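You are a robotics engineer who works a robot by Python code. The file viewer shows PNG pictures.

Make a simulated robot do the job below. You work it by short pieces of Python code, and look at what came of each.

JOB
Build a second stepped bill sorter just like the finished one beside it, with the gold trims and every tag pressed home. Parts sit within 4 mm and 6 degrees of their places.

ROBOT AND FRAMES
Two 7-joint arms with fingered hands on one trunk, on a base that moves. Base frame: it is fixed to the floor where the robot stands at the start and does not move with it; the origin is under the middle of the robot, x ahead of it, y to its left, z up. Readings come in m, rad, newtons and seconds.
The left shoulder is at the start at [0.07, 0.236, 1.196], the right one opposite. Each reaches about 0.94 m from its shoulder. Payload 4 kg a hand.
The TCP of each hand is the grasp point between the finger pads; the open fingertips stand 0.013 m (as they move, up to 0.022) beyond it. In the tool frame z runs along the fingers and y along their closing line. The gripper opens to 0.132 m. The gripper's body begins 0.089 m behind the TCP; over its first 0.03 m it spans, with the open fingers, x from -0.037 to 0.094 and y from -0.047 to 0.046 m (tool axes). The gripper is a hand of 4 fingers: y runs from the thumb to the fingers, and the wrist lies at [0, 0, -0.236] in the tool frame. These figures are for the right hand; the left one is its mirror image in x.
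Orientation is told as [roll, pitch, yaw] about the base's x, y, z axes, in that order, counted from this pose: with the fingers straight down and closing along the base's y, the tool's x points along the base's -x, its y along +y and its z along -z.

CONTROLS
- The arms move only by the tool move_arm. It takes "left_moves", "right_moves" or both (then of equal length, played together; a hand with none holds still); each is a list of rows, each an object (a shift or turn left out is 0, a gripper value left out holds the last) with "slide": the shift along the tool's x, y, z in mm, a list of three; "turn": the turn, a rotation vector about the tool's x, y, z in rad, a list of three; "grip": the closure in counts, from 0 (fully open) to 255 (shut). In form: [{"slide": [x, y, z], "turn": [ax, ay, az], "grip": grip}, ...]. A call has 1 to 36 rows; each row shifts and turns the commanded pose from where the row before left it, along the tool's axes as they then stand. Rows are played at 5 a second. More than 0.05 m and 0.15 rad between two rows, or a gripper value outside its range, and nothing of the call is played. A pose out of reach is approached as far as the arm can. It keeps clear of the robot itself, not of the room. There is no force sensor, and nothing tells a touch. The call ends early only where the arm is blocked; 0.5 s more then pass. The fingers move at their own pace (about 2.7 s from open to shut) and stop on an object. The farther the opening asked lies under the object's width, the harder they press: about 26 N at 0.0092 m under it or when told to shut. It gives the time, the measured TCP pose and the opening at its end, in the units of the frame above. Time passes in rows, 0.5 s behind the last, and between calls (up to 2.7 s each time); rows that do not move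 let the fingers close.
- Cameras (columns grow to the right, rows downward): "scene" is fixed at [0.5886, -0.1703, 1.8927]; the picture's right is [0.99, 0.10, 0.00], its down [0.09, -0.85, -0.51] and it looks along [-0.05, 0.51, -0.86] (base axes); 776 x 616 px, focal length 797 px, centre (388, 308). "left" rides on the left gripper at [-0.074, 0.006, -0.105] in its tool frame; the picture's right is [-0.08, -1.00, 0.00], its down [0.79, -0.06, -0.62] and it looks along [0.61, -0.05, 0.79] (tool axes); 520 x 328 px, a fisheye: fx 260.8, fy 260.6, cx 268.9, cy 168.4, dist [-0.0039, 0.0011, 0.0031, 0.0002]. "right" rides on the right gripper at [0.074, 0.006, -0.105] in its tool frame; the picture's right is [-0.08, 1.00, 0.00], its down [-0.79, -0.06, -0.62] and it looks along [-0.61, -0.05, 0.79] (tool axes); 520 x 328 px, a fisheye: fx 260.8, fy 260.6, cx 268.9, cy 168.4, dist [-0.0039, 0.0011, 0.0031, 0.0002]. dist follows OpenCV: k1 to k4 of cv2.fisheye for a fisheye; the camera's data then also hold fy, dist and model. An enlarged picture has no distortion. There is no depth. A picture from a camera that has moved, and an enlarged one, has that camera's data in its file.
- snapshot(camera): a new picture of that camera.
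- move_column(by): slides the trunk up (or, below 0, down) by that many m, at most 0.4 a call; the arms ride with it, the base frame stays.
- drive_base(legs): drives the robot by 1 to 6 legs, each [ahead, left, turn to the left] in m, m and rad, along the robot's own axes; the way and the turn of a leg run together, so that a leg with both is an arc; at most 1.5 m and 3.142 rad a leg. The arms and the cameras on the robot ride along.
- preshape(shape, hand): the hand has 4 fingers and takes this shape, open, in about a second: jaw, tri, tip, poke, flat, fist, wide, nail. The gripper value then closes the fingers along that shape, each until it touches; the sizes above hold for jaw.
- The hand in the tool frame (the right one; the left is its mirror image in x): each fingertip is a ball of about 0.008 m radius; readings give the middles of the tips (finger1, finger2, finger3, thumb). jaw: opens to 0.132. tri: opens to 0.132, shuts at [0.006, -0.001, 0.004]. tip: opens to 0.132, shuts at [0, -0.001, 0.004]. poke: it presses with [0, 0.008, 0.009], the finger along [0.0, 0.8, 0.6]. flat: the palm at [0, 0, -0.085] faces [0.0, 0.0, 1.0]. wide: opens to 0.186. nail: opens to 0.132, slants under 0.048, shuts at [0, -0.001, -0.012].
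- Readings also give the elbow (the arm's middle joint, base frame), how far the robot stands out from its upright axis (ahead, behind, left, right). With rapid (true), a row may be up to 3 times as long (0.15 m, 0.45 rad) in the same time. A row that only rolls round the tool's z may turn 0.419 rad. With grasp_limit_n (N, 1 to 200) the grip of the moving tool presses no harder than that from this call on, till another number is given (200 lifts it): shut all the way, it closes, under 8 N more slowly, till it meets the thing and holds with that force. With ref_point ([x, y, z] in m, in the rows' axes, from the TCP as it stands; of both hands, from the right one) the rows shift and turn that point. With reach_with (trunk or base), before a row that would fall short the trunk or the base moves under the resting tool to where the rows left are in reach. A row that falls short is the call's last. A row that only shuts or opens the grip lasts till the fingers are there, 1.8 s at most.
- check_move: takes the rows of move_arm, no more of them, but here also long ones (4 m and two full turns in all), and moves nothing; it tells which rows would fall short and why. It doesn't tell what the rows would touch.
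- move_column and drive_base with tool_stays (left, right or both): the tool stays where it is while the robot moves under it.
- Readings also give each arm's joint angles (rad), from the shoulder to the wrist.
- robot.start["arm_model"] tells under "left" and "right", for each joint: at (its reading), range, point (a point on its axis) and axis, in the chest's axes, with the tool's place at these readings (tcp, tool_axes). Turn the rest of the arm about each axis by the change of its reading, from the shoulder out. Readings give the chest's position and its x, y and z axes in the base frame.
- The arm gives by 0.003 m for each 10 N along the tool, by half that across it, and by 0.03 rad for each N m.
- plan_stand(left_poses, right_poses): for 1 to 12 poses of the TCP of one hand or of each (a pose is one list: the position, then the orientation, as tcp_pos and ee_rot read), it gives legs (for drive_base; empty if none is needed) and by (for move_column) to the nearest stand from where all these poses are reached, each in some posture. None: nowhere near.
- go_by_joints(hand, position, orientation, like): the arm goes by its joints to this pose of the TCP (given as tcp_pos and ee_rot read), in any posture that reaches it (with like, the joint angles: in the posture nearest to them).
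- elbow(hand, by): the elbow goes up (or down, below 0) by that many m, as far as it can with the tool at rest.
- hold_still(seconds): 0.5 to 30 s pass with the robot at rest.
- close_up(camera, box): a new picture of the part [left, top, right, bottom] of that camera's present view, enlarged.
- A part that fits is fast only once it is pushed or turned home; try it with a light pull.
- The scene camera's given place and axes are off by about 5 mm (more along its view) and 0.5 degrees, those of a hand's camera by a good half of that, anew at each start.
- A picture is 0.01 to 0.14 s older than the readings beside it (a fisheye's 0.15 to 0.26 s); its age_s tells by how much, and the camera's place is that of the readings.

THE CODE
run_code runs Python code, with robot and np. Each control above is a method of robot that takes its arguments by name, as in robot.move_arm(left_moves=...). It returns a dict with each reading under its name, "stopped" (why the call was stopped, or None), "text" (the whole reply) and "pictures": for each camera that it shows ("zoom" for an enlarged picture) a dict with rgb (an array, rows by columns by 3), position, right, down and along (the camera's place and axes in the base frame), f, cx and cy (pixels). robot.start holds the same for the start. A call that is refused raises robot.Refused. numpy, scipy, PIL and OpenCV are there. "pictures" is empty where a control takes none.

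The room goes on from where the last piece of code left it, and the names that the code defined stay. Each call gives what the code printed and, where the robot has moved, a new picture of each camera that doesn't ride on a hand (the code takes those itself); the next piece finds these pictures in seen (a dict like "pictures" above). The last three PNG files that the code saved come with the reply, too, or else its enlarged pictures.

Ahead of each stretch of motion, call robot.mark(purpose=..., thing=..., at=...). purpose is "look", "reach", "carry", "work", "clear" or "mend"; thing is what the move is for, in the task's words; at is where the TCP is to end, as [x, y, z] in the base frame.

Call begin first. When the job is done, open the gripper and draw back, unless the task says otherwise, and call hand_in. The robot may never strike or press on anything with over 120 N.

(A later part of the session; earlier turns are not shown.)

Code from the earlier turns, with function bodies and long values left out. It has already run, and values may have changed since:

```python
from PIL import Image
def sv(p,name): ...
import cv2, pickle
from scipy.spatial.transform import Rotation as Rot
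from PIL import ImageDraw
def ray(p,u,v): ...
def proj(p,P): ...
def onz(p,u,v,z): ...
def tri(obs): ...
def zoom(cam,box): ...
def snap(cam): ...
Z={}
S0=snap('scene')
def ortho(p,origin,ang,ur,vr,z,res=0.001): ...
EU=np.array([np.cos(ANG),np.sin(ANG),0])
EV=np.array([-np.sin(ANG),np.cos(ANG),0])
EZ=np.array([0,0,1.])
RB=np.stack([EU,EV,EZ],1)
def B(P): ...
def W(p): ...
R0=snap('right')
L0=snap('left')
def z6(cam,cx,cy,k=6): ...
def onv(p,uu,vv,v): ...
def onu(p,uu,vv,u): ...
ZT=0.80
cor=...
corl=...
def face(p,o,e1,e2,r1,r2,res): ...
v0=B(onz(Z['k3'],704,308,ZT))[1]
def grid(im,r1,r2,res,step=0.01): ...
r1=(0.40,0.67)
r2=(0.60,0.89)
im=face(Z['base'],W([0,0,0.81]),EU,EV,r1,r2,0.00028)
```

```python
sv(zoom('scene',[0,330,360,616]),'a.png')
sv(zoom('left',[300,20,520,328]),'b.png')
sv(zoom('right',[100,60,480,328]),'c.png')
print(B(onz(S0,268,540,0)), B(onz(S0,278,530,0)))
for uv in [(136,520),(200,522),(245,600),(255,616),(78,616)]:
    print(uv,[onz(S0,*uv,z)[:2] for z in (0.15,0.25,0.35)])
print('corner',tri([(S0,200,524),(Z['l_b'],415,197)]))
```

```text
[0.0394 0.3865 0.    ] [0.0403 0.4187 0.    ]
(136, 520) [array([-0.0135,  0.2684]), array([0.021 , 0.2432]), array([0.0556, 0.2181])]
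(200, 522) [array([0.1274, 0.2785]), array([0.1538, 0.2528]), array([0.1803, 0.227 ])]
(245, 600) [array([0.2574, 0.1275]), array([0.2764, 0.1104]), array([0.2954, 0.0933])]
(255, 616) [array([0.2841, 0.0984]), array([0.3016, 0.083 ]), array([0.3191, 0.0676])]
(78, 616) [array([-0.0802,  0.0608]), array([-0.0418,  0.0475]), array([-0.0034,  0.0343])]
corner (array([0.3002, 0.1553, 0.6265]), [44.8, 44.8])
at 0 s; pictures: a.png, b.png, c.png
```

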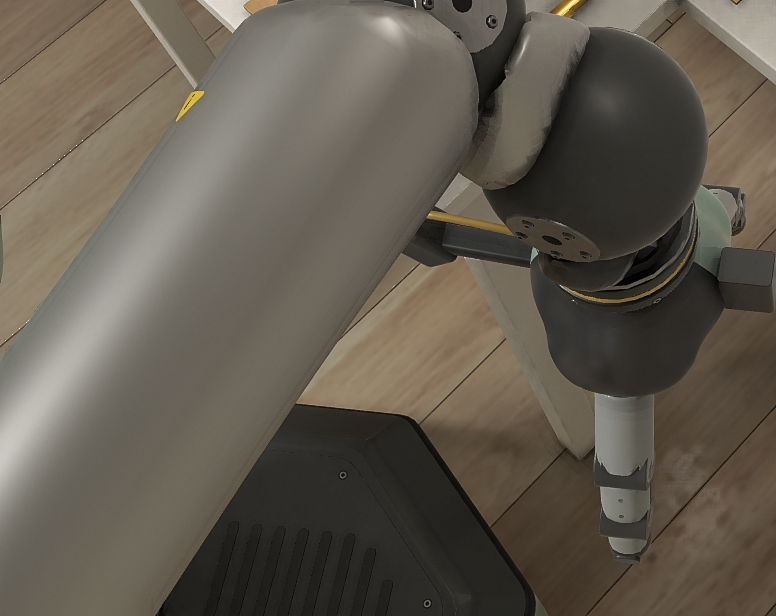

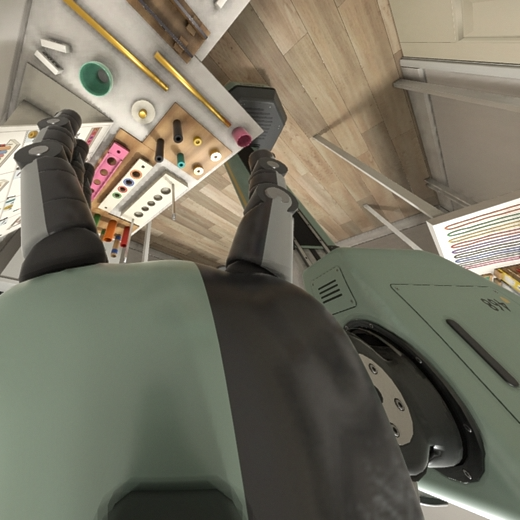

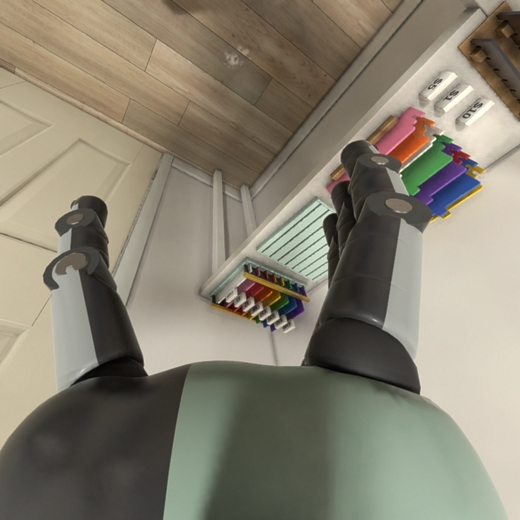

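```python
r1=(-1.2,1.1); r2=(-1.2,1.0)
im=face(L0,W([0,0,0.0]),EU,EV,r1,r2,0.0025); grid(im,r1,r2,0.0025,0.1).save('a.png')
im=face(L0,W([0,0,0.8]),EU,EV,(-0.8,0.4),(0.1,1.0),0.0012); grid(im,(-0.8,0.4),(0.1,1.0),0.0012,0.1).save('b.png')
def Rtool(rpy): return Rot.from_euler('xyz',rpy).as_matrix()@np.diag([-1.,1,-1])
st=robot.start
Rr=Rtool(st['right_ee_rot']); pr=np.array(st['right_tcp_pos'])
print('cam in tool',Rr.T@(R0['position']-pr),Rr.T@R0['right'],Rr.T@R0['down'],Rr.T@R0['along'])
Rl=Rtool(st['left_ee_rot']); pl=np.array(st['left_tcp_pos'])
print('cam in tool',Rl.T@(L0['position']-pl),Rl.T@L0['right'],Rl.T@L0['down'],Rl.T@L0['along'])
def toolx(p,R,t,uu,vv,x):
    o,d=ray(p,uu,vv); o=R.T@(o-t); d=R.T@d; return o+d*(x-o[0])/d[0]
for nm,uv,x in [('f dip',(424,117),.032),('f pip',(439,159),.033),('t dip',(130,172),.009),('t pip',(130,214),.010),('f base in',(362,290),.023),('f base out',(438,295),.023),('t base in',(195,300),0),('t base out',(140,315),0)]:
    print(nm,toolx(R0,Rr,pr,*uv,x))
```

```text
cam in tool [ 0.0725  0.0057 -0.1051] [-0.0771  0.997   0.0015] [-0.7858 -0.0597 -0.6156] [-0.6137 -0.0485  0.7882]
cam in tool [-0.0742  0.0056 -0.106 ] [-0.0779 -0.997  -0.0001] [ 0.7855 -0.0613 -0.6159] [ 0.6141 -0.0481  0.7877]
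f dip [ 0.032   0.0598 -0.0278]
f pip [ 0.033   0.05   -0.0547]
t dip [ 0.009  -0.0641 -0.02  ]
t pip [ 0.01   -0.0511 -0.0474]
f base in [ 0.023   0.0208 -0.0835]
f base out [ 0.023   0.0375 -0.0882]
t base in [-0.     -0.0224 -0.0746]
t base out [ 0.     -0.04   -0.0819]
at 0 s; pictures: a.png, b.png
```

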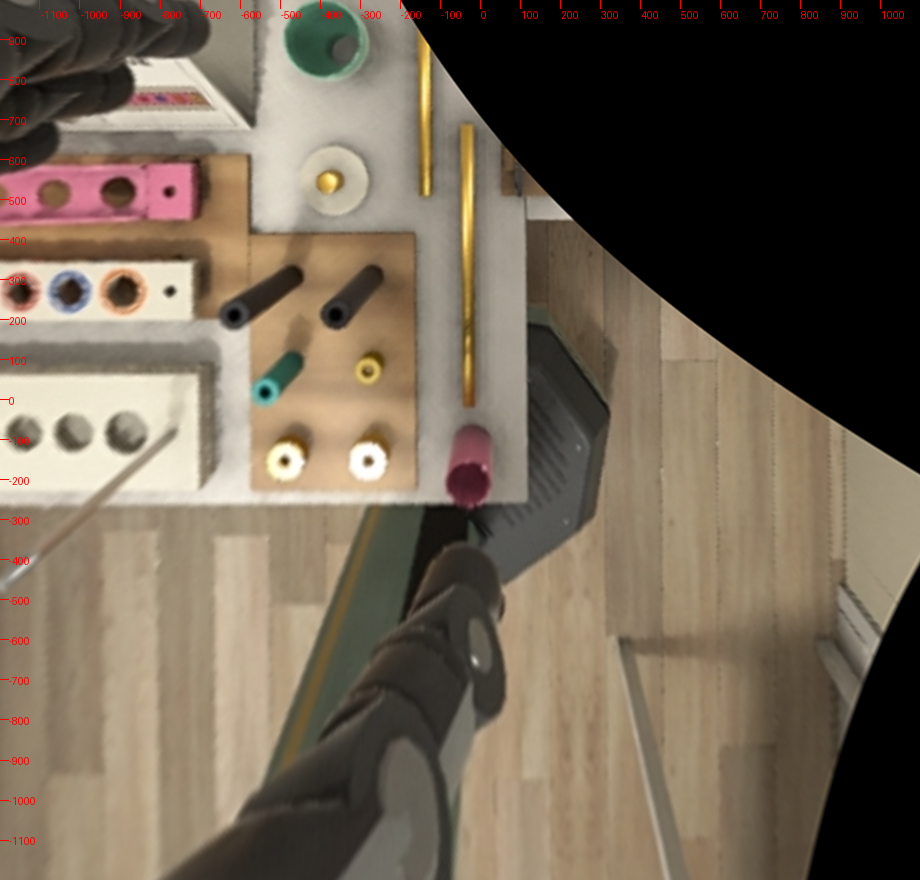

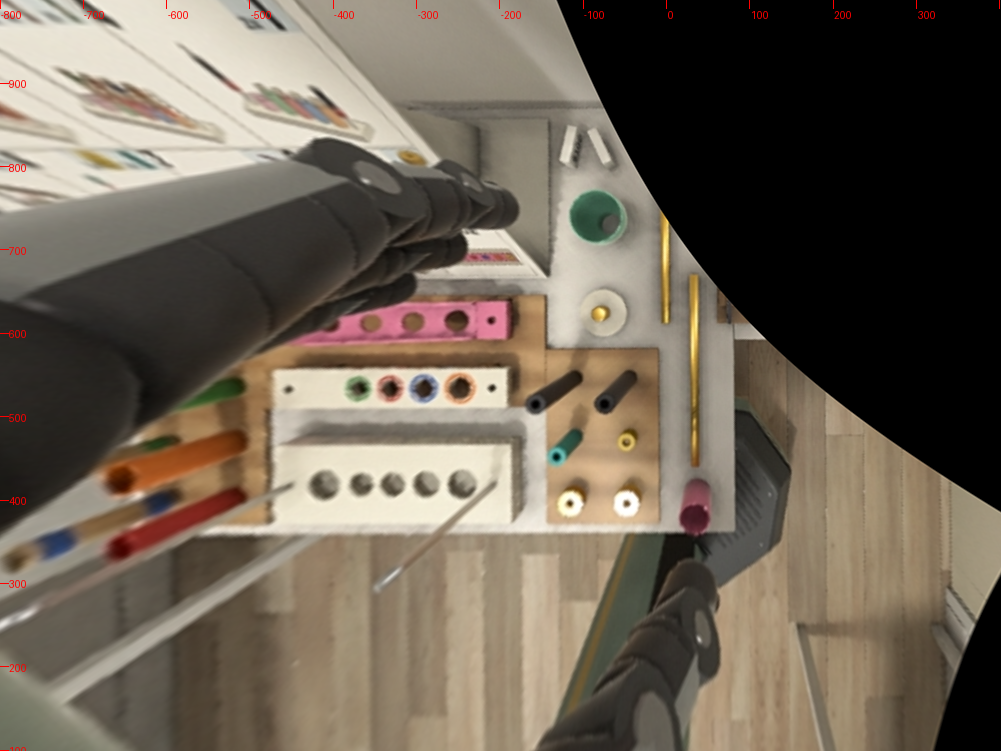

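```python
Z['ra1']=z6('scene',350,295); Z['ra2']=z6('scene',400,235); Z['tr1']=z6('scene',310,280)
for n,k in zip('abc',['ra1','ra2','tr1']): sv(Z[k],n+'.png')
print('sheet foot', B(onz(S0,247,217,0.803)), B(onz(S0,98,102,0.803)))
for u in (-0.14,-0.15): print(onu(S0,297,53,u))
```

```text
sheet foot [-0.153  0.668  0.803] [-0.5609  0.6693  0.803 ]
[-0.14    0.8133  1.0704]
[-0.15    0.8218  1.0589]
at 0 s; pictures: a.png, b.png, c.png
```

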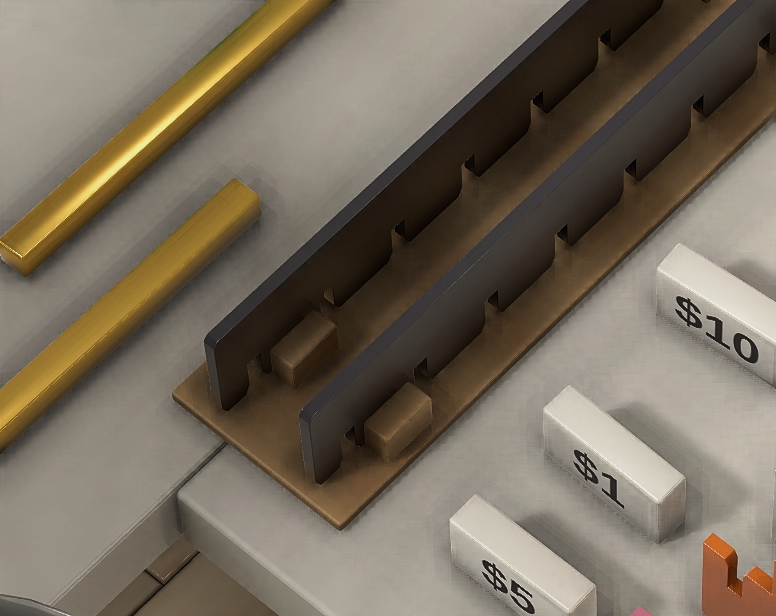

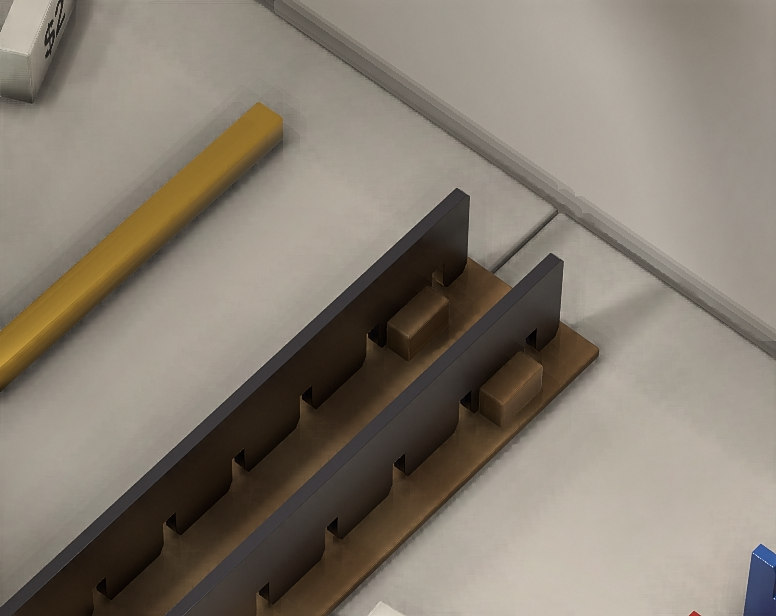

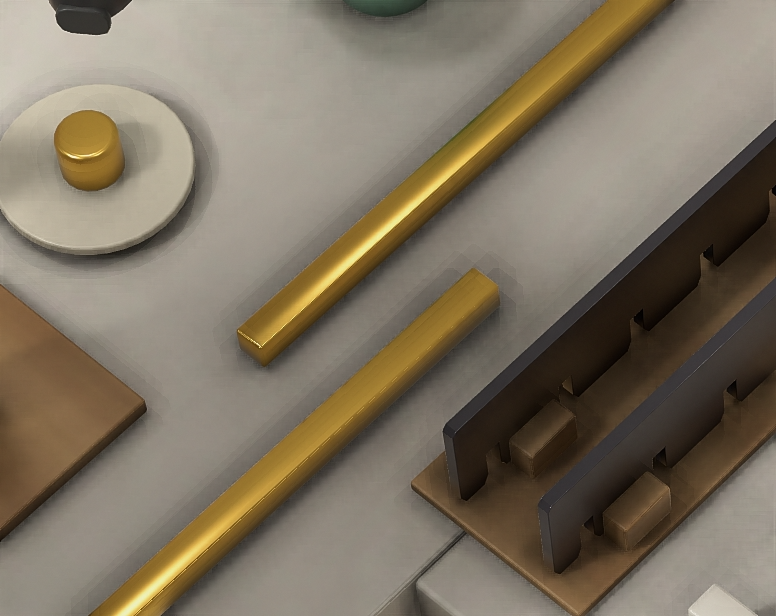

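```python
for nm,k,uv,z in [('railR front bottom','ra1',(316,484),0.803),('railL front bottom','ra1',(223,411),0.803),('railR back bottom','ra2',(559,327),0.803),('railL back bottom','ra2',(467,260),0.803),
  ('trimA front right bottom','tr1',(264,366),.8),('trimA front left bottom','tr1',(238,347),.8),('trimA back right bottom','ra2',(283,140),.8),('trimB back right bottom','tr1',(499,306),.8),
  ('$10 fr','k1',(185,299),.8),('$10 fl','k1',(59,217),.8),('$10 br','k1',(207,272),.8)]:
    print(nm,B(onz(Z[k],*uv,z)))
p=B(onz(Z['k1'],185,299,.8)); print('tag top',onv(Z['k1'],185,255,p[1]))
p=B(onz(Z['tr1'],264,366,.8)); print('trim top',onv(Z['tr1'],262,347,p[1]))
Z['rails']=zoom('scene',[300,195,460,345])
u0=B(onz(Z['ra1'],316,484,0.803))[0]
r1=(0.60,0.86); r2=(-0.01,0.06)
im=face(Z['rails'],W([u0,0,0.8]),EV,EZ,r1,r2,0.0002); grid(im,r1,r2,0.0002).save('a.png')
sv(zoom('right',[290,222,330,252]),'b.png')
sv(zoom('right',[335,235,375,265]),'c.png')
```

```text
railR front bottom [0.1085 0.6167 0.803 ]
railL front bottom [0.0747 0.6166 0.803 ]
railR back bottom [0.1085 0.8391 0.803 ]
railL back bottom [0.0739 0.8398 0.803 ]
trimA front right bottom [0.0037 0.6129 0.8   ]
trimA front left bottom [-0.006   0.6125  0.8   ]
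trimA back right bottom [0.0046 0.8391 0.8   ]
trimB back right bottom [0.0381 0.6691 0.8   ]
$10 fr [0.1806 0.7216 0.8   ]
$10 fl [0.1383 0.7188 0.8   ]
$10 br [0.1795 0.732  0.8   ]
tag top [0.1797 0.7216 0.8217]
trim top [0.0045 0.6129 0.8105]
at 0 s; pictures: a.png, b.png, c.png
```

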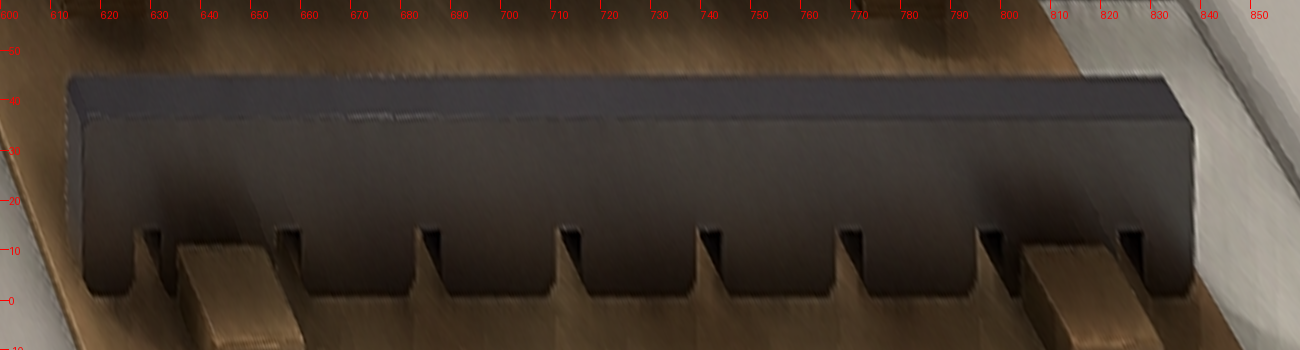

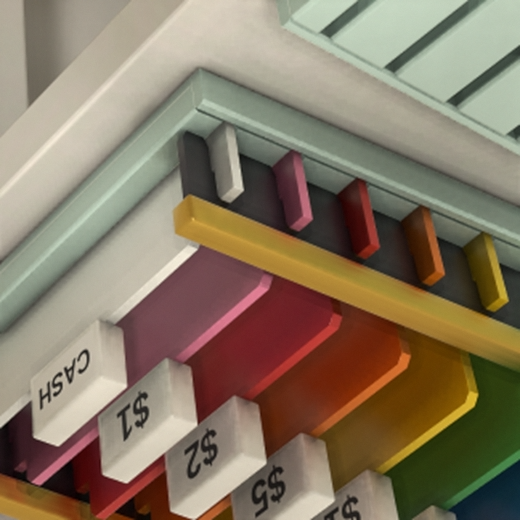

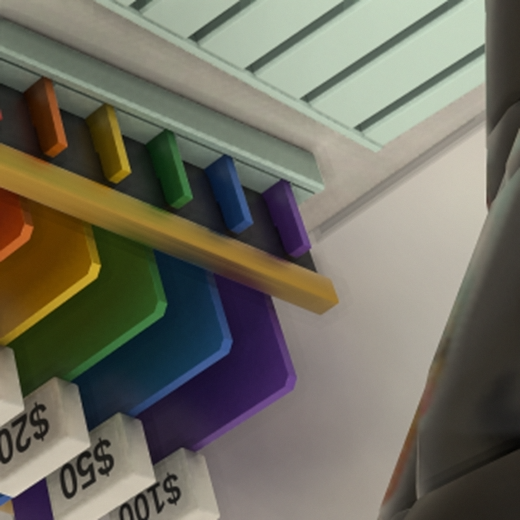

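```python
def Rb(theta,lean=0.,pitch=0.):
    """tool orientation in bench coords. theta: deg, tool y from +v ccw. lean: deg, top of hand toward the front (about u); pitch: deg, top toward +u"""
    R=Rot.from_euler('z',theta,degrees=True).as_matrix()@np.diag([-1.,1,-1])
    return Rot.from_euler('y',pitch,degrees=True).as_matrix()@Rot.from_euler('x',lean,degrees=True).as_matrix()@R
def rpy(Rbench): return Rot.from_matrix(RB@Rbench@np.diag([-1.,1,-1])).as_euler('xyz')
def meas(r,h='left'): return B(np.array(r[h+'_tcp_pos'])), RB.T@Rtool(r[h+'_ee_rot'])
shift=np.array([0.30,0.075,0])
T=[((0.3035,0.743,0.87),Rb(180,5)),((0.3035,0.63,0.84),Rb(180,5)),((0.541,0.833,0.875),Rb(176,8)),((0.527,0.637,0.84),Rb(176,5)),
   ((0.073,0.728,0.83),Rb(90)),((0.106,0.728,0.83),Rb(270)),((0.45,0.74,0.845),Rb(86)),((0.618,0.728,0.845),Rb(266)),((0.033,0.555,0.81),Rb(270)),((0,0.725,0.81),Rb(90)),((-0.115,0.82,0.815),Rb(260,10)),((0.16,0.63,0.815),Rb(180))]
poses=[list(W(np.array(p)-shift))+list(rpy(R)) for p,R in T]
print(robot.plan_stand(left_poses=poses)['text'])
def rows_from(p0,R0,pts):
    rows=[]
    for p,R,g in pts:
        row={'slide':[float(x) for x in R0.T@(p-p0)*1000],'turn':[float(x) for x in Rot.from_matrix(R0.T@R).as_rotvec()]}
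        if g is not None: row['grip']=int(round(g))
        rows.append(row); p0,R0=p,R
    return rows
p0,R0_=meas(robot.start)
for p,R in T:
    mid=Rb(120)
    r=robot.check_move(left_moves=rows_from(p0,R0_,[((p0+np.array(p)-shift)/2+[0,0,.05],mid,None),(np.array(p)-shift,R,None)]))
    print(p,r['text'])
print(W(shift))
```

```text
legs: [[0.0, 0.075, 0.0]]
by: 0.0
(0.3035, 0.743, 0.87) every row is in reach
left fingertips at the last pose, as now bent (base frame): [[0.329, 0.495, 0.86], [0.347, 0.481, 0.86], [0.366, 0.468, 0.86], [0.434, 0.603, 0.875]]
(0.3035, 0.63, 0.84) every row is in reach
left fingertips at the last pose, as now bent (base frame): [[0.263, 0.403, 0.83], [0.282, 0.389, 0.83], [0.301, 0.376, 0.83], [0.369, 0.511, 0.844]]
(0.541, 0.833, 0.875) every row is in reach
left fingertips at the last pose, as now bent (base frame): [[0.572, 0.435, 0.862], [0.589, 0.42, 0.862], [0.607, 0.406, 0.861], [0.684, 0.535, 0.884]]
(0.527, 0.637, 0.84) every row is in reach
left fingertips at the last pose, as now bent (base frame): [[0.446, 0.283, 0.83], [0.464, 0.268, 0.83], [0.482, 0.254, 0.83], [0.559, 0.384, 0.844]]
(0.073, 0.728, 0.83) every row is in reach
left fingertips at the last pose, as now bent (base frame): [[0.147, 0.724, 0.827], [0.133, 0.706, 0.827], [0.12, 0.687, 0.827], [0.255, 0.618, 0.828]]
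(0.106, 0.728, 0.83) every row is in reach
left fingertips at the last pose, as now bent (base frame): [[0.267, 0.582, 0.827], [0.281, 0.6, 0.827], [0.294, 0.619, 0.827], [0.159, 0.688, 0.828]]
(0.45, 0.74, 0.845) every row is in reach
left fingertips at the last pose, as now bent (base frame): [[0.465, 0.518, 0.842], [0.45, 0.5, 0.842], [0.436, 0.483, 0.842], [0.566, 0.405, 0.843]]
(0.618, 0.728, 0.845) left hand would fall short: row 2 (row 2: joint 1, 2 at its end (1 is at the shoulder); short by 0.024 m and 0.262 rad; another posture of the arm reaches the last pose; with reach_with the robot looks for a place from which the rows are in reach)
left fingertips at the last pose, as now bent (base frame): [[0.68, 0.281, 0.842], [0.694, 0.299, 0.842], [0.709, 0.317, 0.842], [0.579, 0.395, 0.843]]
(0.033, 0.555, 0.81) every row is in reach
left fingertips at the last pose, as now bent (base frame): [[0.108, 0.483, 0.806], [0.121, 0.502, 0.806], [0.134, 0.521, 0.807], [-0.001, 0.589, 0.807]]
(0, 0.725, 0.81) every row is in reach
left fingertips at the last pose, as now bent (base frame): [[0.086, 0.764, 0.807], [0.072, 0.746, 0.807], [0.059, 0.727, 0.807], [0.194, 0.658, 0.808]]
(-0.115, 0.82, 0.815) every row is in reach
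left fingertips at the last pose, as now bent (base frame): [[0.13, 0.779, 0.806], [0.146, 0.795, 0.81], [0.163, 0.811, 0.814], [0.041, 0.901, 0.815]]
(0.16, 0.63, 0.815) every row is in reach
left fingertips at the last pose, as now bent (base frame): [[0.146, 0.485, 0.811], [0.165, 0.472, 0.811], [0.183, 0.459, 0.811], [0.252, 0.594, 0.813]]
[ 0.2878 -0.1132  0.    ]
at 0 s; pictures: scene
```

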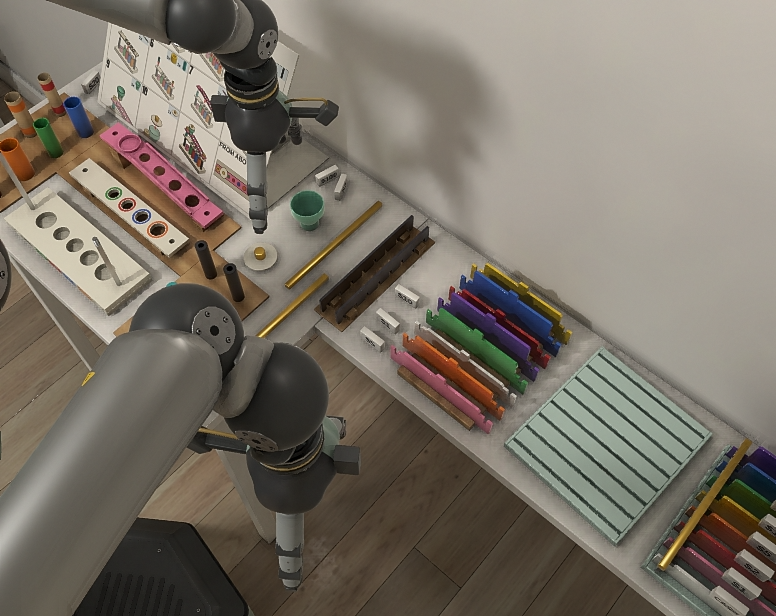

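```python
AM=robot.start['arm_model']
def fk(q,h='left'):
    m=AM[h]; R=np.eye(3); t=np.zeros(3); pts=[]; axs=[]
    for i in range(7):
        a=np.array(m['axis'][i]); a=a/np.linalg.norm(a); p=np.array(m['point'][i])
        pts.append(R@p+t); axs.append(R@a)
        Ri=Rot.from_rotvec(a*(q[i]-m['at'][i])).as_matrix()
        t=R@(p-Ri@p)+t; R=R@Ri
    return R@np.array(m['tcp'])+t, R@np.array(m['tool_axes']).T, np.array(pts), np.array(axs)
def emu(p,R,c,hd):
    Q=Rot.from_euler('z',35.5-hd,degrees=True).as_matrix()
    return Q@(np.array(p)-np.array([c[0],c[1],0])),Q@R
def slerp(Ra,Rb_,s): return Ra@Rot.from_rotvec(s*Rot.from_matrix(Ra.T@Rb_).as_rotvec()).as_matrix()
seq=[((0.3035,0.743,0.95),Rb(180,5)),((0.3035,0.743,0.87),Rb(180,5)),((0.541,0.833,0.875),Rb(176,8)),((0.3035,0.63,0.84),Rb(180,5)),((0.527,0.637,0.84),Rb(176,5))]
seq2=[((0.3035,0.743,0.95),Rb(180,5)),((0.106,0.728,0.83),Rb(270)),((0.618,0.728,0.845),Rb(266)),((0.3035,0.743,0.95),Rb(180,5)),((0.073,0.728,0.83),Rb(90)),((0.45,0.74,0.845),Rb(86))]
seq3=[((0.3035,0.743,0.95),Rb(180,5)),((0.033,0.555,0.81),Rb(270)),((-0.115,0.82,0.815),Rb(260,10)),((0.16,0.63,0.815),Rb(180)),((0,0.725,0.81),Rb(90))]
for c,hd in [((0.44,0.24),90),((0.42,0.2),75),((0.38,0.16),60)]:
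    print(c,hd)
    poses=[list(W(emu(p,R,c,hd)[0]))+list(rpy(emu(p,R,c,hd)[1])) for p,R in T]
    print('  ',robot.plan_stand(left_poses=poses)['text'].replace('\n',' '))
    for s in (seq,seq2,seq3):
        r=robot.check_move(left_moves=rows_from(p0,R0_,[emu(p,R,c,hd)+(None,) for p,R in s]))
        print('  ',r['text'].split('\n')[0])
print(r.keys())
```

```text
(0.44, 0.24) 90
   legs: [[0.075, 0.0, 0.0]] by: 0.1
   left hand would fall short: row 1, 2, 3, 4, 5 (row 1: the arm would meet the other arm; short by 0.043 m and 0.157 rad; the last pose is in reach with the trunk moved by -0.05 m; with reach_with the robot looks for a place from which the rows are in reach)
   left hand would fall short: row 1, 2, 3, 4, 5, 6 (row 1: the arm would meet the other arm; short by 0.043 m and 0.157 rad; the last pose is in reach with the trunk moved by 0.1 m; with reach_with the robot looks for a place from which the rows are in reach)
   left hand would fall short: row 1, 2 (row 1: the arm would meet the other arm; short by 0.043 m and 0.157 rad; another posture of the arm reaches the last pose; with reach_with the robot looks for a place from which the rows are in reach)
(0.42, 0.2) 75
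   legs: [[0.0, 0.0, -0.262]] by: 0.1
   left hand would fall short: row 3, 4, 5 (row 3: joint 1, 2 at its end (1 is at the shoulder); short by 0.183 m and 0.052 rad; the last pose is in reach with the trunk moved by 0.1 m; with reach_with the robot looks for a place from which the rows are in reach)
   left hand would fall short: row 3, 4, 6 (row 3: joint 1, 2 at its end (1 is at the shoulder); short by 0.265 m and 0.035 rad; the last pose is in reach with the trunk moved by 0.1 m; with reach_with the robot looks for a place from which the rows are in reach)
   every row is in reach
(0.38, 0.16) 60
   legs: [[0.075, 0.0, 0.0]] by: 0.1
   left hand would fall short: row 3, 4, 5 (row 3: joint 1, 2 at its end (1 is at the shoulder); short by 0.094 m and 0.035 rad; the last pose is in reach with the trunk moved by 0.1 m; with reach_with the robot looks for a place from which the rows are in reach)
   left hand would fall short: row 3, 4 (row 3: joint 1, 2 at its end (1 is at the shoulder); short by 0.169 m and 0.017 rad; another posture of the arm reaches the last pose; with reach_with the robot looks for a place from which the rows are in reach)
   every row is in reach
dict_keys(['stopped', 'text', 'every row is in reach', 'left fingertips at the last pose, as now bent (base frame)', 'pictures'])
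at 0 s; pictures: scene
```

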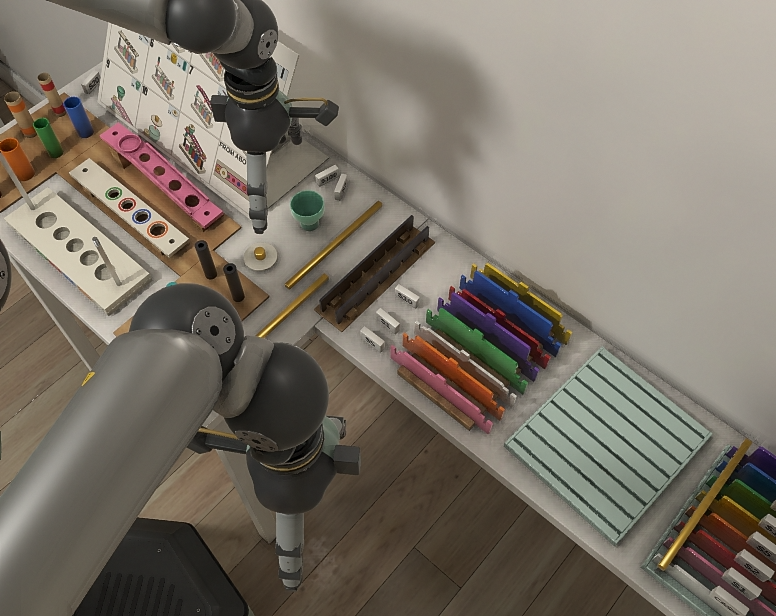

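```python
from scipy.optimize import least_squares
def chest_target(p,R,c,hd,zc=1.1951):
    Q=Rot.from_euler('z',-hd,degrees=True).as_matrix()
    return Q@(np.array(p)-np.array([c[0],c[1],zc]))-np.array([0.002,0,0]),Q@R
def ik(pt,Rt,q0,h='left',w=0.02):
    rg=np.array(AM[h]['range']); mid=rg.mean(1); hw=(rg[:,1]-rg[:,0])/2
    def f(q):
        p,R,_,_=fk(q,h)
        return np.r_[(p-pt)*30,Rot.from_matrix(R@Rt.T).as_rotvec()*8,w*((q-mid)/hw)**3*3]
    s=least_squares(f,np.clip(q0,rg[:,0]+.01,rg[:,1]-.01),bounds=(rg[:,0],rg[:,1]),max_nfev=60)
    q=s.x; p,R,pts,_=fk(q,h)
    return q,np.linalg.norm(p-pt),np.minimum(q-rg[:,0],rg[:,1]-q).min(),pts
def elb(pts,c,hd,zc=1.1951): return Rot.from_euler('z',hd,degrees=True).as_matrix()@pts[3]+[c[0],c[1],zc]
import time
for c,hd,zc in [((0.44,0.24),90,1.195),((0.44,0.24),90,1.30),((0.38,0.16),60,1.30),((0.30,0.075),35.5,1.30)]:
    print(c,hd,zc); t=time.time()
    q=np.array([1.0,1.0,1.0,1.5,0,0.5,0])
    for p,R in T:
        q1,e,m,pts=ik(*chest_target(p,R,c,hd,zc),q)
        print('  ',p,np.round(q1,2),'err %.3f margin %.2f'%(e,m),np.round(elb(pts,c,hd,zc),2))
```

```text
(0.44, 0.24) 90 1.195
   (0.3035, 0.743, 0.87) [ 2.14 -0.4   2.57  1.79  0.98  0.3   0.36] err 0.057 margin 0.00 [0.33 0.6  1.35]
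   (0.3035, 0.63, 0.84) [ 2.16 -0.4   2.57  2.34  0.98 -0.11 -0.1 ] err 0.067 margin 0.00 [0.33 0.59 1.36]
   (0.541, 0.833, 0.875) [ 1.79 -0.4  -2.57  0.63  1.47  2.01 -3.  ] err 0.151 margin 0.00 [0.36 0.62 1.24]
   (0.527, 0.637, 0.84) [ 1.82 -0.4  -2.42  1.    1.47  2.01 -3.  ] err 0.142 margin 0.00 [0.36 0.61 1.25]
   (0.073, 0.728, 0.83) [-0.95  2.34  0.42  1.87 -0.82  0.23 -2.23] err 0.000 margin 0.21 [-0.03  0.53  1.32]
   (0.106, 0.728, 0.83) [ 2.07 -0.29  2.47  1.91  0.74  0.23  1.64] err 0.000 margin 0.10 [0.29 0.62 1.34]
   (0.45, 0.74, 0.845) [ 1.3  -0.27 -2.57  0.03  1.47  2.01  0.11] err 0.069 margin 0.00 [0.32 0.62 1.08]
   (0.618, 0.728, 0.845) [ 1.35 -0.4  -2.57  0.08  1.47  1.99 -2.87] err 0.085 margin 0.00 [0.36 0.61 1.1 ]
   (0.033, 0.555, 0.81) [ 1.98 -0.11  2.27  2.31  0.83 -0.08  1.12] err 0.000 margin 0.20 [0.22 0.63 1.32]
   (0, 0.725, 0.81) [-0.93  2.29  0.27  1.76 -0.74  0.27 -2.39] err 0.000 margin 0.23 [-0.05  0.51  1.31]
   (-0.115, 0.82, 0.815) [ 1.37  0.33  2.57  0.03 -1.47  2.01 -0.41] err 0.080 margin 0.00 [0.08 0.62 1.11]
   (0.16, 0.63, 0.815) [ 2.12 -0.4   2.57  2.25  0.71  0.   -0.01] err 0.005 margin 0.00 [0.33 0.6  1.35]
(0.44, 0.24) 90 1.3
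   (0.3035, 0.743, 0.87) [ 1.87 -0.4   2.57  1.66  0.89  0.15  0.39] err 0.053 margin 0.00 [0.33 0.63 1.37]
   (0.3035, 0.63, 0.84) [ 1.82 -0.4   2.57  2.11  0.96 -0.27  0.  ] err 0.065 margin 0.00 [0.33 0.63 1.36]
   (0.541, 0.833, 0.875) [ 1.61 -0.4  -2.57  0.53  1.47  2.01 -3.  ] err 0.196 margin 0.00 [0.36 0.62 1.29]
   (0.527, 0.637, 0.84) [ 1.55 -0.4  -2.57  0.78  1.47  2.01 -3.  ] err 0.145 margin 0.00 [0.36 0.62 1.27]
   (0.073, 0.728, 0.83) [-1.15  2.57  0.19  1.76 -0.4   0.18 -2.11] err 0.003 margin 0.00 [0.02 0.59 1.39]
   (0.106, 0.728, 0.83) [ 1.77 -0.29  2.44  1.75  0.75  0.07  1.74] err 0.000 margin 0.11 [0.29 0.64 1.35]
   (0.45, 0.74, 0.845) [ 1.18 -0.23 -2.57  0.03  1.47  2.01  0.06] err 0.059 margin 0.00 [0.3  0.61 1.15]
   (0.618, 0.728, 0.845) [ 1.2  -0.4  -2.57  0.03  1.47  2.01 -2.9 ] err 0.109 margin 0.00 [0.36 0.59 1.16]
   (0.033, 0.555, 0.81) [ 1.64 -0.12  2.33  2.11  0.87 -0.29  1.29] err 0.000 margin 0.24 [0.23 0.66 1.3 ]
   (0, 0.725, 0.81) [-1.15  2.55 -0.01  1.68 -0.21  0.23 -2.17] err 0.012 margin 0.00 [0.01 0.58 1.39]
   (-0.115, 0.82, 0.815) [ 1.25  0.29  2.57  0.03 -1.47  2.01 -0.36] err 0.134 margin 0.00 [0.09 0.61 1.17]
   (0.16, 0.63, 0.815) [ 1.8  -0.4   2.57  2.06  0.68 -0.17  0.11] err 0.003 margin 0.00 [0.33 0.63 1.35]
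(0.38, 0.16) 60 1.3
   (0.3035, 0.743, 0.87) [ 1.91 -0.27  2.46  1.94  0.69 -0.02  0.55] err 0.000 margin 0.11 [0.44 0.58 1.39]
   (0.3035, 0.63, 0.84) [ 1.86 -0.4   2.57  2.22  0.65 -0.31  0.54] err 0.002 margin 0.00 [0.48 0.55 1.37]
   (0.541, 0.833, 0.875) [ 1.11 -0.4   0.8   0.71  1.47 -0.65  1.96] err 0.018 margin 0.00 [0.46 0.54 1.17]
   (0.527, 0.637, 0.84) [ 1.77 -0.4   2.57  1.54  0.89  0.19  0.92] err 0.067 margin 0.00 [0.48 0.56 1.34]
   (0.073, 0.728, 0.83) [ 1.61  0.19  2.14  1.77  1.   -0.07 -1.4 ] err 0.000 margin 0.42 [0.3  0.67 1.3 ]
   (0.106, 0.728, 0.83) [ 1.63  0.11  2.17  1.81  0.97 -0.07  1.78] err 0.000 margin 0.39 [0.33 0.66 1.31]
   (0.45, 0.74, 0.845) [ 1.84 -0.4   2.57  1.62  0.7   0.22 -0.73] err 0.005 margin 0.00 [0.48 0.55 1.36]
   (0.618, 0.728, 0.845) [ 1.62 -0.4   2.57  0.88  0.87  0.63  2.94] err 0.023 margin 0.00 [0.48 0.56 1.29]
   (0.033, 0.555, 0.81) [ 1.56  0.4   2.26  2.15  0.97 -0.36  1.23] err 0.000 margin 0.30 [0.23 0.68 1.28]
   (0, 0.725, 0.81) [ 1.53  0.38  2.14  1.62  1.02 -0.06 -1.47] err 0.000 margin 0.43 [0.23 0.68 1.27]
   (-0.115, 0.82, 0.815) [1.51 0.75 2.23 1.12 0.97 0.04 1.53] err 0.000 margin 0.34 [0.11 0.67 1.27]
   (0.16, 0.63, 0.815) [ 1.62 -0.06  2.29  2.12  0.91 -0.3   0.16] err 0.000 margin 0.28 [0.38 0.64 1.3 ]
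(0.3, 0.075) 35.5 1.3
   (0.3035, 0.743, 0.87) [ 1.71  0.07  2.11  1.82  0.95 -0.06  0.67] err 0.000 margin 0.45 [0.47 0.54 1.33]
   (0.3035, 0.63, 0.84) [ 1.69 -0.08  2.26  2.13  0.87 -0.3   0.6 ] err 0.000 margin 0.31 [0.5  0.5  1.32]
   (0.541, 0.833, 0.875) [ 1.32  0.18  2.57  0.03 -1.47  2.01 -0.75] err 0.103 margin 0.00 [0.43 0.56 1.19]
   (0.527, 0.637, 0.84) [ 1.82 -0.33  2.49  1.76  0.63  0.07  1.09] err 0.000 margin 0.07 [0.54 0.42 1.36]
   (0.073, 0.728, 0.83) [ 1.7   0.7   2.15  1.66  0.91  0.04 -1.39] err 0.000 margin 0.42 [0.28 0.65 1.32]
   (0.106, 0.728, 0.83) [1.7  0.62 2.17 1.7  0.89 0.03 1.8 ] err 0.000 margin 0.40 [0.31 0.64 1.32]
   (0.45, 0.74, 0.845) [ 1.64 -0.08  2.16  1.49  0.99  0.11 -0.54] err 0.000 margin 0.32 [0.5  0.5  1.31]
   (0.618, 0.728, 0.845) [ 1.25  0.36 -2.57  0.03  1.47  1.95 -2.73] err 0.084 margin 0.00 [0.41 0.57 1.17]
   (0.033, 0.555, 0.81) [ 2.26  1.08  2.05  2.1   0.45 -0.17  1.11] err 0.000 margin 0.41 [0.13 0.63 1.38]
   (0, 0.725, 0.81) [ 1.74  0.94  2.21  1.53  0.8   0.13 -1.54] err 0.000 margin 0.36 [0.2  0.65 1.31]
   (-0.115, 0.82, 0.815) [2.35 1.4  2.06 1.07 0.43 0.42 1.1 ] err 0.000 margin 0.50 [0.04 0.6  1.31]
   (0.16, 0.63, 0.815) [ 1.59  0.37  2.21  2.03  0.97 -0.25  0.21] err 0.000 margin 0.36 [0.39 0.61 1.29]
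at 0 s; pictures: none, as the robot has not moved
```

```python
for c,hd,zc in [((0.44,0.24),90,1.195),((0.44,0.24),90,1.30),((0.38,0.16),60,1.195),((0.38,0.16),60,1.30),((0.30,0.075),35.5,1.195)]:
    print(c,hd,zc)
    for p,R in T:
        best=None
        for j7 in (-1.5,1.5):
            s=ik(*chest_target(p,R,c,hd,zc),np.array([1.5,0.7,-1.7,1.5,-0.9,0.3,j7]))
            if best is None or (s[1]-0.01*s[2])<(best[1]-0.01*best[2]): best=s
        q1,e,m,pts=best
        print('  ',p,np.round(q1,2),'err %.3f margin %.2f'%(e,m),np.round(elb(pts,c,hd,zc),2))
```

```text
(0.44, 0.24) 90 1.195
   (0.3035, 0.743, 0.87) [ 1.93  0.5  -2.1   1.93 -1.12  0.09 -0.18] err 0.000 margin 0.35 [0.06 0.61 1.29]
   (0.3035, 0.63, 0.84) [ 1.88  0.54 -2.11  2.29 -1.12 -0.12  0.1 ] err 0.000 margin 0.22 [0.05 0.61 1.28]
   (0.541, 0.833, 0.875) [ 1.81 -0.22 -2.05  1.09 -1.16  0.31 -0.29] err 0.000 margin 0.18 [0.31 0.63 1.26]
   (0.527, 0.637, 0.84) [ 1.86 -0.12 -1.99  1.83 -1.09  0.09  0.29] err 0.000 margin 0.28 [0.28 0.64 1.28]
   (0.073, 0.728, 0.83) [ 1.85  1.03 -2.13  1.82 -1.23  0.06 -2.38] err 0.000 margin 0.24 [-0.08  0.51  1.24]
   (0.106, 0.728, 0.83) [ 1.83  0.97 -2.11  1.85 -1.23  0.06  0.85] err 0.000 margin 0.24 [-0.07  0.52  1.24]
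   (0.45, 0.74, 0.845) [ 1.85  0.08 -2.07  1.62 -1.08  0.25 -1.68] err 0.000 margin 0.39 [0.21 0.65 1.28]
   (0.618, 0.728, 0.845) [ 1.77 -0.39 -2.02  1.11 -1.17  0.4   1.46] err 0.000 margin 0.01 [0.36 0.61 1.24]
   (0.033, 0.555, 0.81) [ 0.86  1.56 -1.14  2.29 -1.36 -0.18  0.71] err 0.000 margin 0.10 [-0.14  0.34  1.19]
   (0, 0.725, 0.81) [ 1.77  1.15 -2.09  1.69 -1.23  0.05 -2.62] err 0.000 margin 0.23 [-0.1   0.47  1.22]
   (-0.115, 0.82, 0.815) [ 1.57  1.11 -1.83  1.17 -1.15  0.09 -0.08] err 0.000 margin 0.31 [-0.09  0.49  1.19]
   (0.16, 0.63, 0.815) [ 1.79  1.03 -2.09  2.22 -1.23 -0.11 -0.42] err 0.000 margin 0.23 [-0.08  0.51  1.23]
(0.44, 0.24) 90 1.3
   (0.3035, 0.743, 0.87) [ 1.62  0.5  -2.03  1.8  -1.11 -0.13 -0.3 ] err 0.000 margin 0.36 [0.07 0.63 1.3 ]
   (0.3035, 0.63, 0.84) [ 1.53  0.55 -2.07  2.11 -1.12 -0.37 -0.07] err 0.000 margin 0.35 [0.05 0.62 1.28]
   (0.541, 0.833, 0.875) [ 1.51 -0.24 -1.95  0.89 -1.19  0.05 -0.47] err 0.000 margin 0.16 [0.32 0.64 1.27]
   (0.527, 0.637, 0.84) [ 1.53 -0.12 -2.02  1.66 -1.15 -0.16  0.13] err 0.000 margin 0.28 [0.28 0.65 1.28]
   (0.073, 0.728, 0.83) [ 1.49  0.99 -1.97  1.66 -1.11 -0.08 -2.48] err 0.000 margin 0.36 [-0.07  0.52  1.27]
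   (0.106, 0.728, 0.83) [ 1.45  0.95 -1.92  1.69 -1.14 -0.12  0.73] err 0.000 margin 0.33 [-0.06  0.53  1.26]
   (0.45, 0.74, 0.845) [ 1.57  0.07 -2.05  1.46 -1.1   0.05 -1.81] err 0.000 margin 0.37 [0.21 0.66 1.29]
   (0.618, 0.728, 0.845) [ 1.31 -0.4  -1.7   0.75 -1.37 -0.14  1.08] err 0.000 margin 0.00 [0.37 0.6  1.22]
   (0.033, 0.555, 0.81) [ 0.79  1.44 -1.39  2.09 -1.09 -0.36  0.55] err 0.000 margin 0.38 [-0.13  0.36  1.25]
   (0, 0.725, 0.81) [ 1.42  1.08 -1.95  1.52 -1.06 -0.04 -2.69] err 0.000 margin 0.31 [-0.09  0.49  1.26]
   (-0.115, 0.82, 0.815) [ 1.22  1.01 -1.6   0.98 -1.02  0.03 -0.19] err 0.000 margin 0.45 [-0.07  0.5   1.23]
   (0.16, 0.63, 0.815) [ 1.35  1.   -1.91  2.03 -1.14 -0.33 -0.59] err 0.000 margin 0.32 [-0.07  0.51  1.25]
(0.38, 0.16) 60 1.195
   (0.3035, 0.743, 0.87) [ 1.98  1.1  -2.14  2.02 -1.29 -0.01 -0.16] err 0.000 margin 0.17 [0.04 0.63 1.25]
   (0.3035, 0.63, 0.84) [ 1.89  1.12 -2.14  2.38 -1.29 -0.18  0.16] err 0.000 margin 0.13 [0.04 0.63 1.24]
   (0.541, 0.833, 0.875) [ 1.83  0.35 -2.14  1.25 -1.17  0.24 -0.2 ] err 0.000 margin 0.30 [0.29 0.67 1.27]
   (0.527, 0.637, 0.84) [ 1.88  0.39 -2.12  1.92 -1.11  0.05  0.37] err 0.000 margin 0.35 [0.28 0.67 1.28]
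   (0.073, 0.728, 0.83) [-0.02  1.9  -0.5   1.94 -0.98  0.14 -2.29] err 0.000 margin 0.49 [-0.06  0.53  1.3 ]
   (0.106, 0.728, 0.83) [-0.23  1.95 -0.31  1.99 -0.92  0.14  0.97] err 0.000 margin 0.53 [-0.04  0.55  1.31]
   (0.45, 0.74, 0.845) [ 1.86  0.64 -2.13  1.73 -1.16  0.17 -1.64] err 0.000 margin 0.31 [0.19 0.68 1.26]
   (0.618, 0.728, 0.845) [ 1.78  0.17 -2.12  1.26 -1.14  0.35  1.57] err 0.000 margin 0.33 [0.36 0.65 1.25]
   (0.033, 0.555, 0.81) [ 0.56  2.14 -1.38  2.37 -0.72 -0.11  0.76] err 0.000 margin 0.14 [-0.1   0.42  1.34]
   (0, 0.725, 0.81) [ 0.06  1.95 -0.77  1.84 -0.81  0.2  -2.44] err 0.000 margin 0.56 [-0.07  0.51  1.31]
   (-0.115, 0.82, 0.815) [ 0.25  1.81 -0.9   1.37 -0.8   0.29  0.17] err 0.000 margin 0.66 [-0.08  0.51  1.26]
   (0.16, 0.63, 0.815) [-0.13  1.87 -0.37  2.32 -1.   -0.1  -0.36] err 0.000 margin 0.19 [-0.06  0.54  1.28]
(0.38, 0.16) 60 1.3
   (0.3035, 0.743, 0.87) [ 1.54  1.09 -1.93  1.89 -1.18 -0.21 -0.27] err 0.000 margin 0.28 [0.05 0.64 1.29]
   (0.3035, 0.63, 0.84) [ 1.39  1.11 -1.92  2.19 -1.19 -0.44 -0.02] err 0.000 margin 0.28 [0.04 0.64 1.26]
   (0.541, 0.833, 0.875) [ 1.56  0.34 -2.    1.1  -1.15  0.05 -0.32] err 0.000 margin 0.32 [0.3  0.67 1.29]
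   (0.527, 0.637, 0.84) [ 1.57  0.38 -2.06  1.75 -1.11 -0.17  0.23] err 0.000 margin 0.35 [0.29 0.67 1.29]
   (0.073, 0.728, 0.83) [ 0.33  1.57 -0.86  1.76 -1.05 -0.1  -2.45] err 0.000 margin 0.41 [-0.08  0.53  1.28]
   (0.106, 0.728, 0.83) [ 0.77  1.51 -1.25  1.79 -1.11 -0.14  0.76] err 0.000 margin 0.36 [-0.07  0.54  1.27]
   (0.45, 0.74, 0.845) [ 1.55  0.63 -2.02  1.57 -1.11 -0.01 -1.75] err 0.000 margin 0.35 [0.2  0.68 1.28]
   (0.618, 0.728, 0.845) [ 1.51  0.14 -2.02  1.07 -1.14  0.17  1.43] err 0.000 margin 0.33 [0.37 0.64 1.27]
   (0.033, 0.555, 0.81) [ 0.13  1.88 -1.28  2.18 -0.42 -0.25  0.73] err 0.000 margin 0.33 [-0.08  0.5   1.38]
   (0, 0.725, 0.81) [-0.16  1.69 -0.62  1.66 -0.79  0.06 -2.54] err 0.000 margin 0.46 [-0.07  0.53  1.32]
   (-0.115, 0.82, 0.815) [ 0.2   1.58 -0.91  1.19 -0.73  0.21  0.09] err 0.000 margin 0.74 [-0.08  0.53  1.28]
   (0.16, 0.63, 0.815) [ 0.53  1.52 -1.15  2.11 -1.05 -0.34 -0.56] err 0.000 margin 0.40 [-0.07  0.54  1.27]
(0.3, 0.075) 35.5 1.195
   (0.3035, 0.743, 0.87) [-0.25  2.04 -0.23  1.95 -0.93  0.16 -0.15] err 0.000 margin 0.53 [0.09 0.6  1.33]
   (0.3035, 0.63, 0.84) [-0.16  1.96 -0.31  2.3  -0.97 -0.09  0.08] err 0.000 margin 0.21 [0.07 0.6  1.31]
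   (0.541, 0.833, 0.875) [ 1.81  0.77 -2.14  1.08 -1.25  0.21 -0.37] err 0.000 margin 0.21 [0.3  0.64 1.24]
   (0.527, 0.637, 0.84) [ 1.87  0.89 -2.14  1.84 -1.22  0.01  0.23] err 0.000 margin 0.24 [0.26 0.65 1.25]
   (0.073, 0.728, 0.83) [ 0.46  2.1  -1.28  1.85 -0.74  0.27 -2.24] err 0.000 margin 0.47 [-0.01  0.53  1.33]
   (0.106, 0.728, 0.83) [ 0.4   2.07 -1.18  1.88 -0.76  0.24  0.98] err 0.000 margin 0.49 [-0.    0.54  1.33]
   (0.45, 0.74, 0.845) [ 1.87  1.1  -2.12  1.6  -1.28  0.13 -1.79] err 0.000 margin 0.18 [0.19 0.65 1.23]
   (0.618, 0.728, 0.845) [ 1.77  0.6  -2.15  1.13 -1.21  0.34  1.43] err 0.000 margin 0.26 [0.36 0.62 1.24]
   (0.033, 0.555, 0.81) [-0.07  2.3  -1.58  2.3   0.08  0.01  0.95] err 0.000 margin 0.22 [0.07 0.54 1.4 ]
   (0, 0.725, 0.81) [ 0.24  2.12 -1.42  1.75 -0.39  0.37 -2.26] err 0.000 margin 0.44 [0.01 0.54 1.35]
   (-0.115, 0.82, 0.815) [ 0.51  1.99 -1.7   1.29 -0.32  0.52  0.51] err 0.000 margin 0.57 [-0.02  0.54  1.29]
   (0.16, 0.63, 0.815) [ 0.5   2.08 -1.23  2.23 -0.78 -0.   -0.38] err 0.000 margin 0.28 [-0.01  0.53  1.33]
at 0 s; pictures: none, as the robot has not moved
```

```python
C0=(0.39,0.175); HD=68.; ZC=1.29
def tob(pts,c=C0,hd=HD,zc=ZC): return np.atleast_2d(pts)@Rot.from_euler('z',hd,degrees=True).as_matrix().T+[c[0],c[1],zc]
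qr0=np.array(robot.start['right_joint angles']); ql0=np.array(robot.start['left_joint angles'])
for q in [(0.3,0.1,-0.5,1.3,-0.6,0.8,1.377),(0.2,0.1,-0.4,1.2,-0.3,1.2,1.377),(0.0,0.15,-0.4,1.4,0,1.3,1.377),(0.0,0.15,-0.4,1.4,-0.5,-1.0,1.377),(0.0,0.15,-0.6,1.2,-1.2,0,1.377),(0.0,0.15,-0.6,1.2,1.2,0,1.377)]:
    p,R,pts,_=fk(np.array(q),'right'); print(q,'tcp',p,'z',R[:,2],'elbow',pts[3],'wrist',pts[5],'bench',tob(p)[0])
qh,e,m,pts=ik(*chest_target((0.3035,0.735,0.95),Rb(180,5),C0,HD,ZC),np.array([1.5,0.7,-1.7,1.5,-0.9,0.3,0]))
print(qh,e,m)
for s in np.linspace(0,1,11):
    p,R,pts,_=fk(ql0+(qh-ql0)*s); print(round(s,1),tob(p)[0],tob(pts[5])[0],tob(pts[3])[0],R[:,2])
```

```text
(0.3, 0.1, -0.5, 1.3, -0.6, 0.8, 1.377) tcp [ 0.5623  0.1019 -0.2414] z [0.3064 0.7519 0.5838] elbow [ 0.1967 -0.2568 -0.3232] wrist [ 0.4899 -0.0758 -0.3793] bench [0.5061 0.7345 1.0486]
(0.2, 0.1, -0.4, 1.2, -0.3, 1.2, 1.377) tcp [ 0.5768 -0.0293 -0.2544] z [0.4133 0.4267 0.8045] elbow [ 0.165  -0.2596 -0.334 ] wrist [ 0.4791 -0.1301 -0.4445] bench [0.6332 0.6988 1.0356]
(0.0, 0.15, -0.4, 1.4, 0, 1.3, 1.377) tcp [ 0.5102 -0.086  -0.2496] z [0.3914 0.298  0.8707] elbow [ 0.0967 -0.2769 -0.3453] wrist [ 0.4176 -0.1565 -0.4553] bench [0.6609 0.6158 1.0404]
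(0.0, 0.15, -0.4, 1.4, -0.5, -1.0, 1.377) tcp [ 0.4416 -0.0721 -0.6836] z [ 0.2003  0.2266 -0.9532] elbow [ 0.0967 -0.2769 -0.3453] wrist [ 0.3943 -0.1256 -0.4583] bench [0.6222 0.5574 0.6064]
(0.0, 0.15, -0.6, 1.2, -1.2, 0, 1.377) tcp [ 0.2226  0.1414 -0.5814] z [-0.2468  0.9301 -0.2722] elbow [ 0.0937 -0.2714 -0.3461] wrist [ 0.2809 -0.0783 -0.5171] bench [0.3422 0.4344 0.7086]
(0.0, 0.15, -0.6, 1.2, 1.2, 0, 1.377) tcp [ 0.5536 -0.3376 -0.5091] z [ 0.8051 -0.5916 -0.0425] elbow [ 0.0937 -0.2714 -0.3461] wrist [ 0.3634 -0.1978 -0.499 ] bench [0.9104 0.5619 0.7809]
[ 1.9098  0.9039 -2.1242  1.9964 -1.2168 -0.0089 -0.1388] 7.0581450958810956e-06 0.24931232656068447
0.0 [0.0681 0.6896 1.1807] [0.0681 0.6885 1.417 ] [-0.0101  0.4022  1.5591] [ 0.0041  0.0018 -1.    ]
0.1 [0.04   0.684  1.1456] [0.0106 0.675  1.3799] [-0.063   0.3847  1.5133] [ 0.0815 -0.1011 -0.9915]
0.2 [0.0378 0.6794 1.0985] [-0.0189  0.6684  1.3276] [-0.1019  0.3806  1.4584] [ 0.1328 -0.205  -0.9697]
0.3 [0.0608 0.6777 1.0491] [-0.0193  0.6706  1.2714] [-0.1252  0.3913  1.4013] [ 0.1547 -0.3028 -0.9404]
0.4 [0.1034 0.6783 1.0055] [0.0063 0.6801 1.221 ] [-0.1327  0.4161  1.3488] [ 0.1465 -0.3838 -0.9117]
0.5 [0.1569 0.6792 0.9722] [0.0515 0.6931 1.1832] [-0.1253  0.4522  1.3071] [ 0.1126 -0.4354 -0.8932]
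0.6 [0.2116 0.6796 0.9499] [0.1083 0.705  1.1609] [-0.1051  0.4953  1.2809] [ 0.064  -0.4453 -0.8931]
0.7 [0.2584 0.6808 0.937 ] [0.1683 0.7126 1.1531] [-0.0747  0.5401  1.2729] [ 0.0182 -0.4039 -0.9146]
0.8 [0.2909 0.6869 0.9318] [0.224  0.7151 1.1566] [-0.0372  0.5811  1.2839] [-0.0044 -0.3073 -0.9516]
0.9 [0.3058 0.703  0.9348] [0.2699 0.714  1.1681] [0.0041 0.613  1.3123] [ 0.0138 -0.1582 -0.9873]
1.0 [0.3028 0.7331 0.95  ] [0.3027 0.7126 1.1854] [0.0466 0.6317 1.3549] [ 0.0808  0.0326 -0.9962]
at 0 s; pictures: none, as the robot has not moved
```

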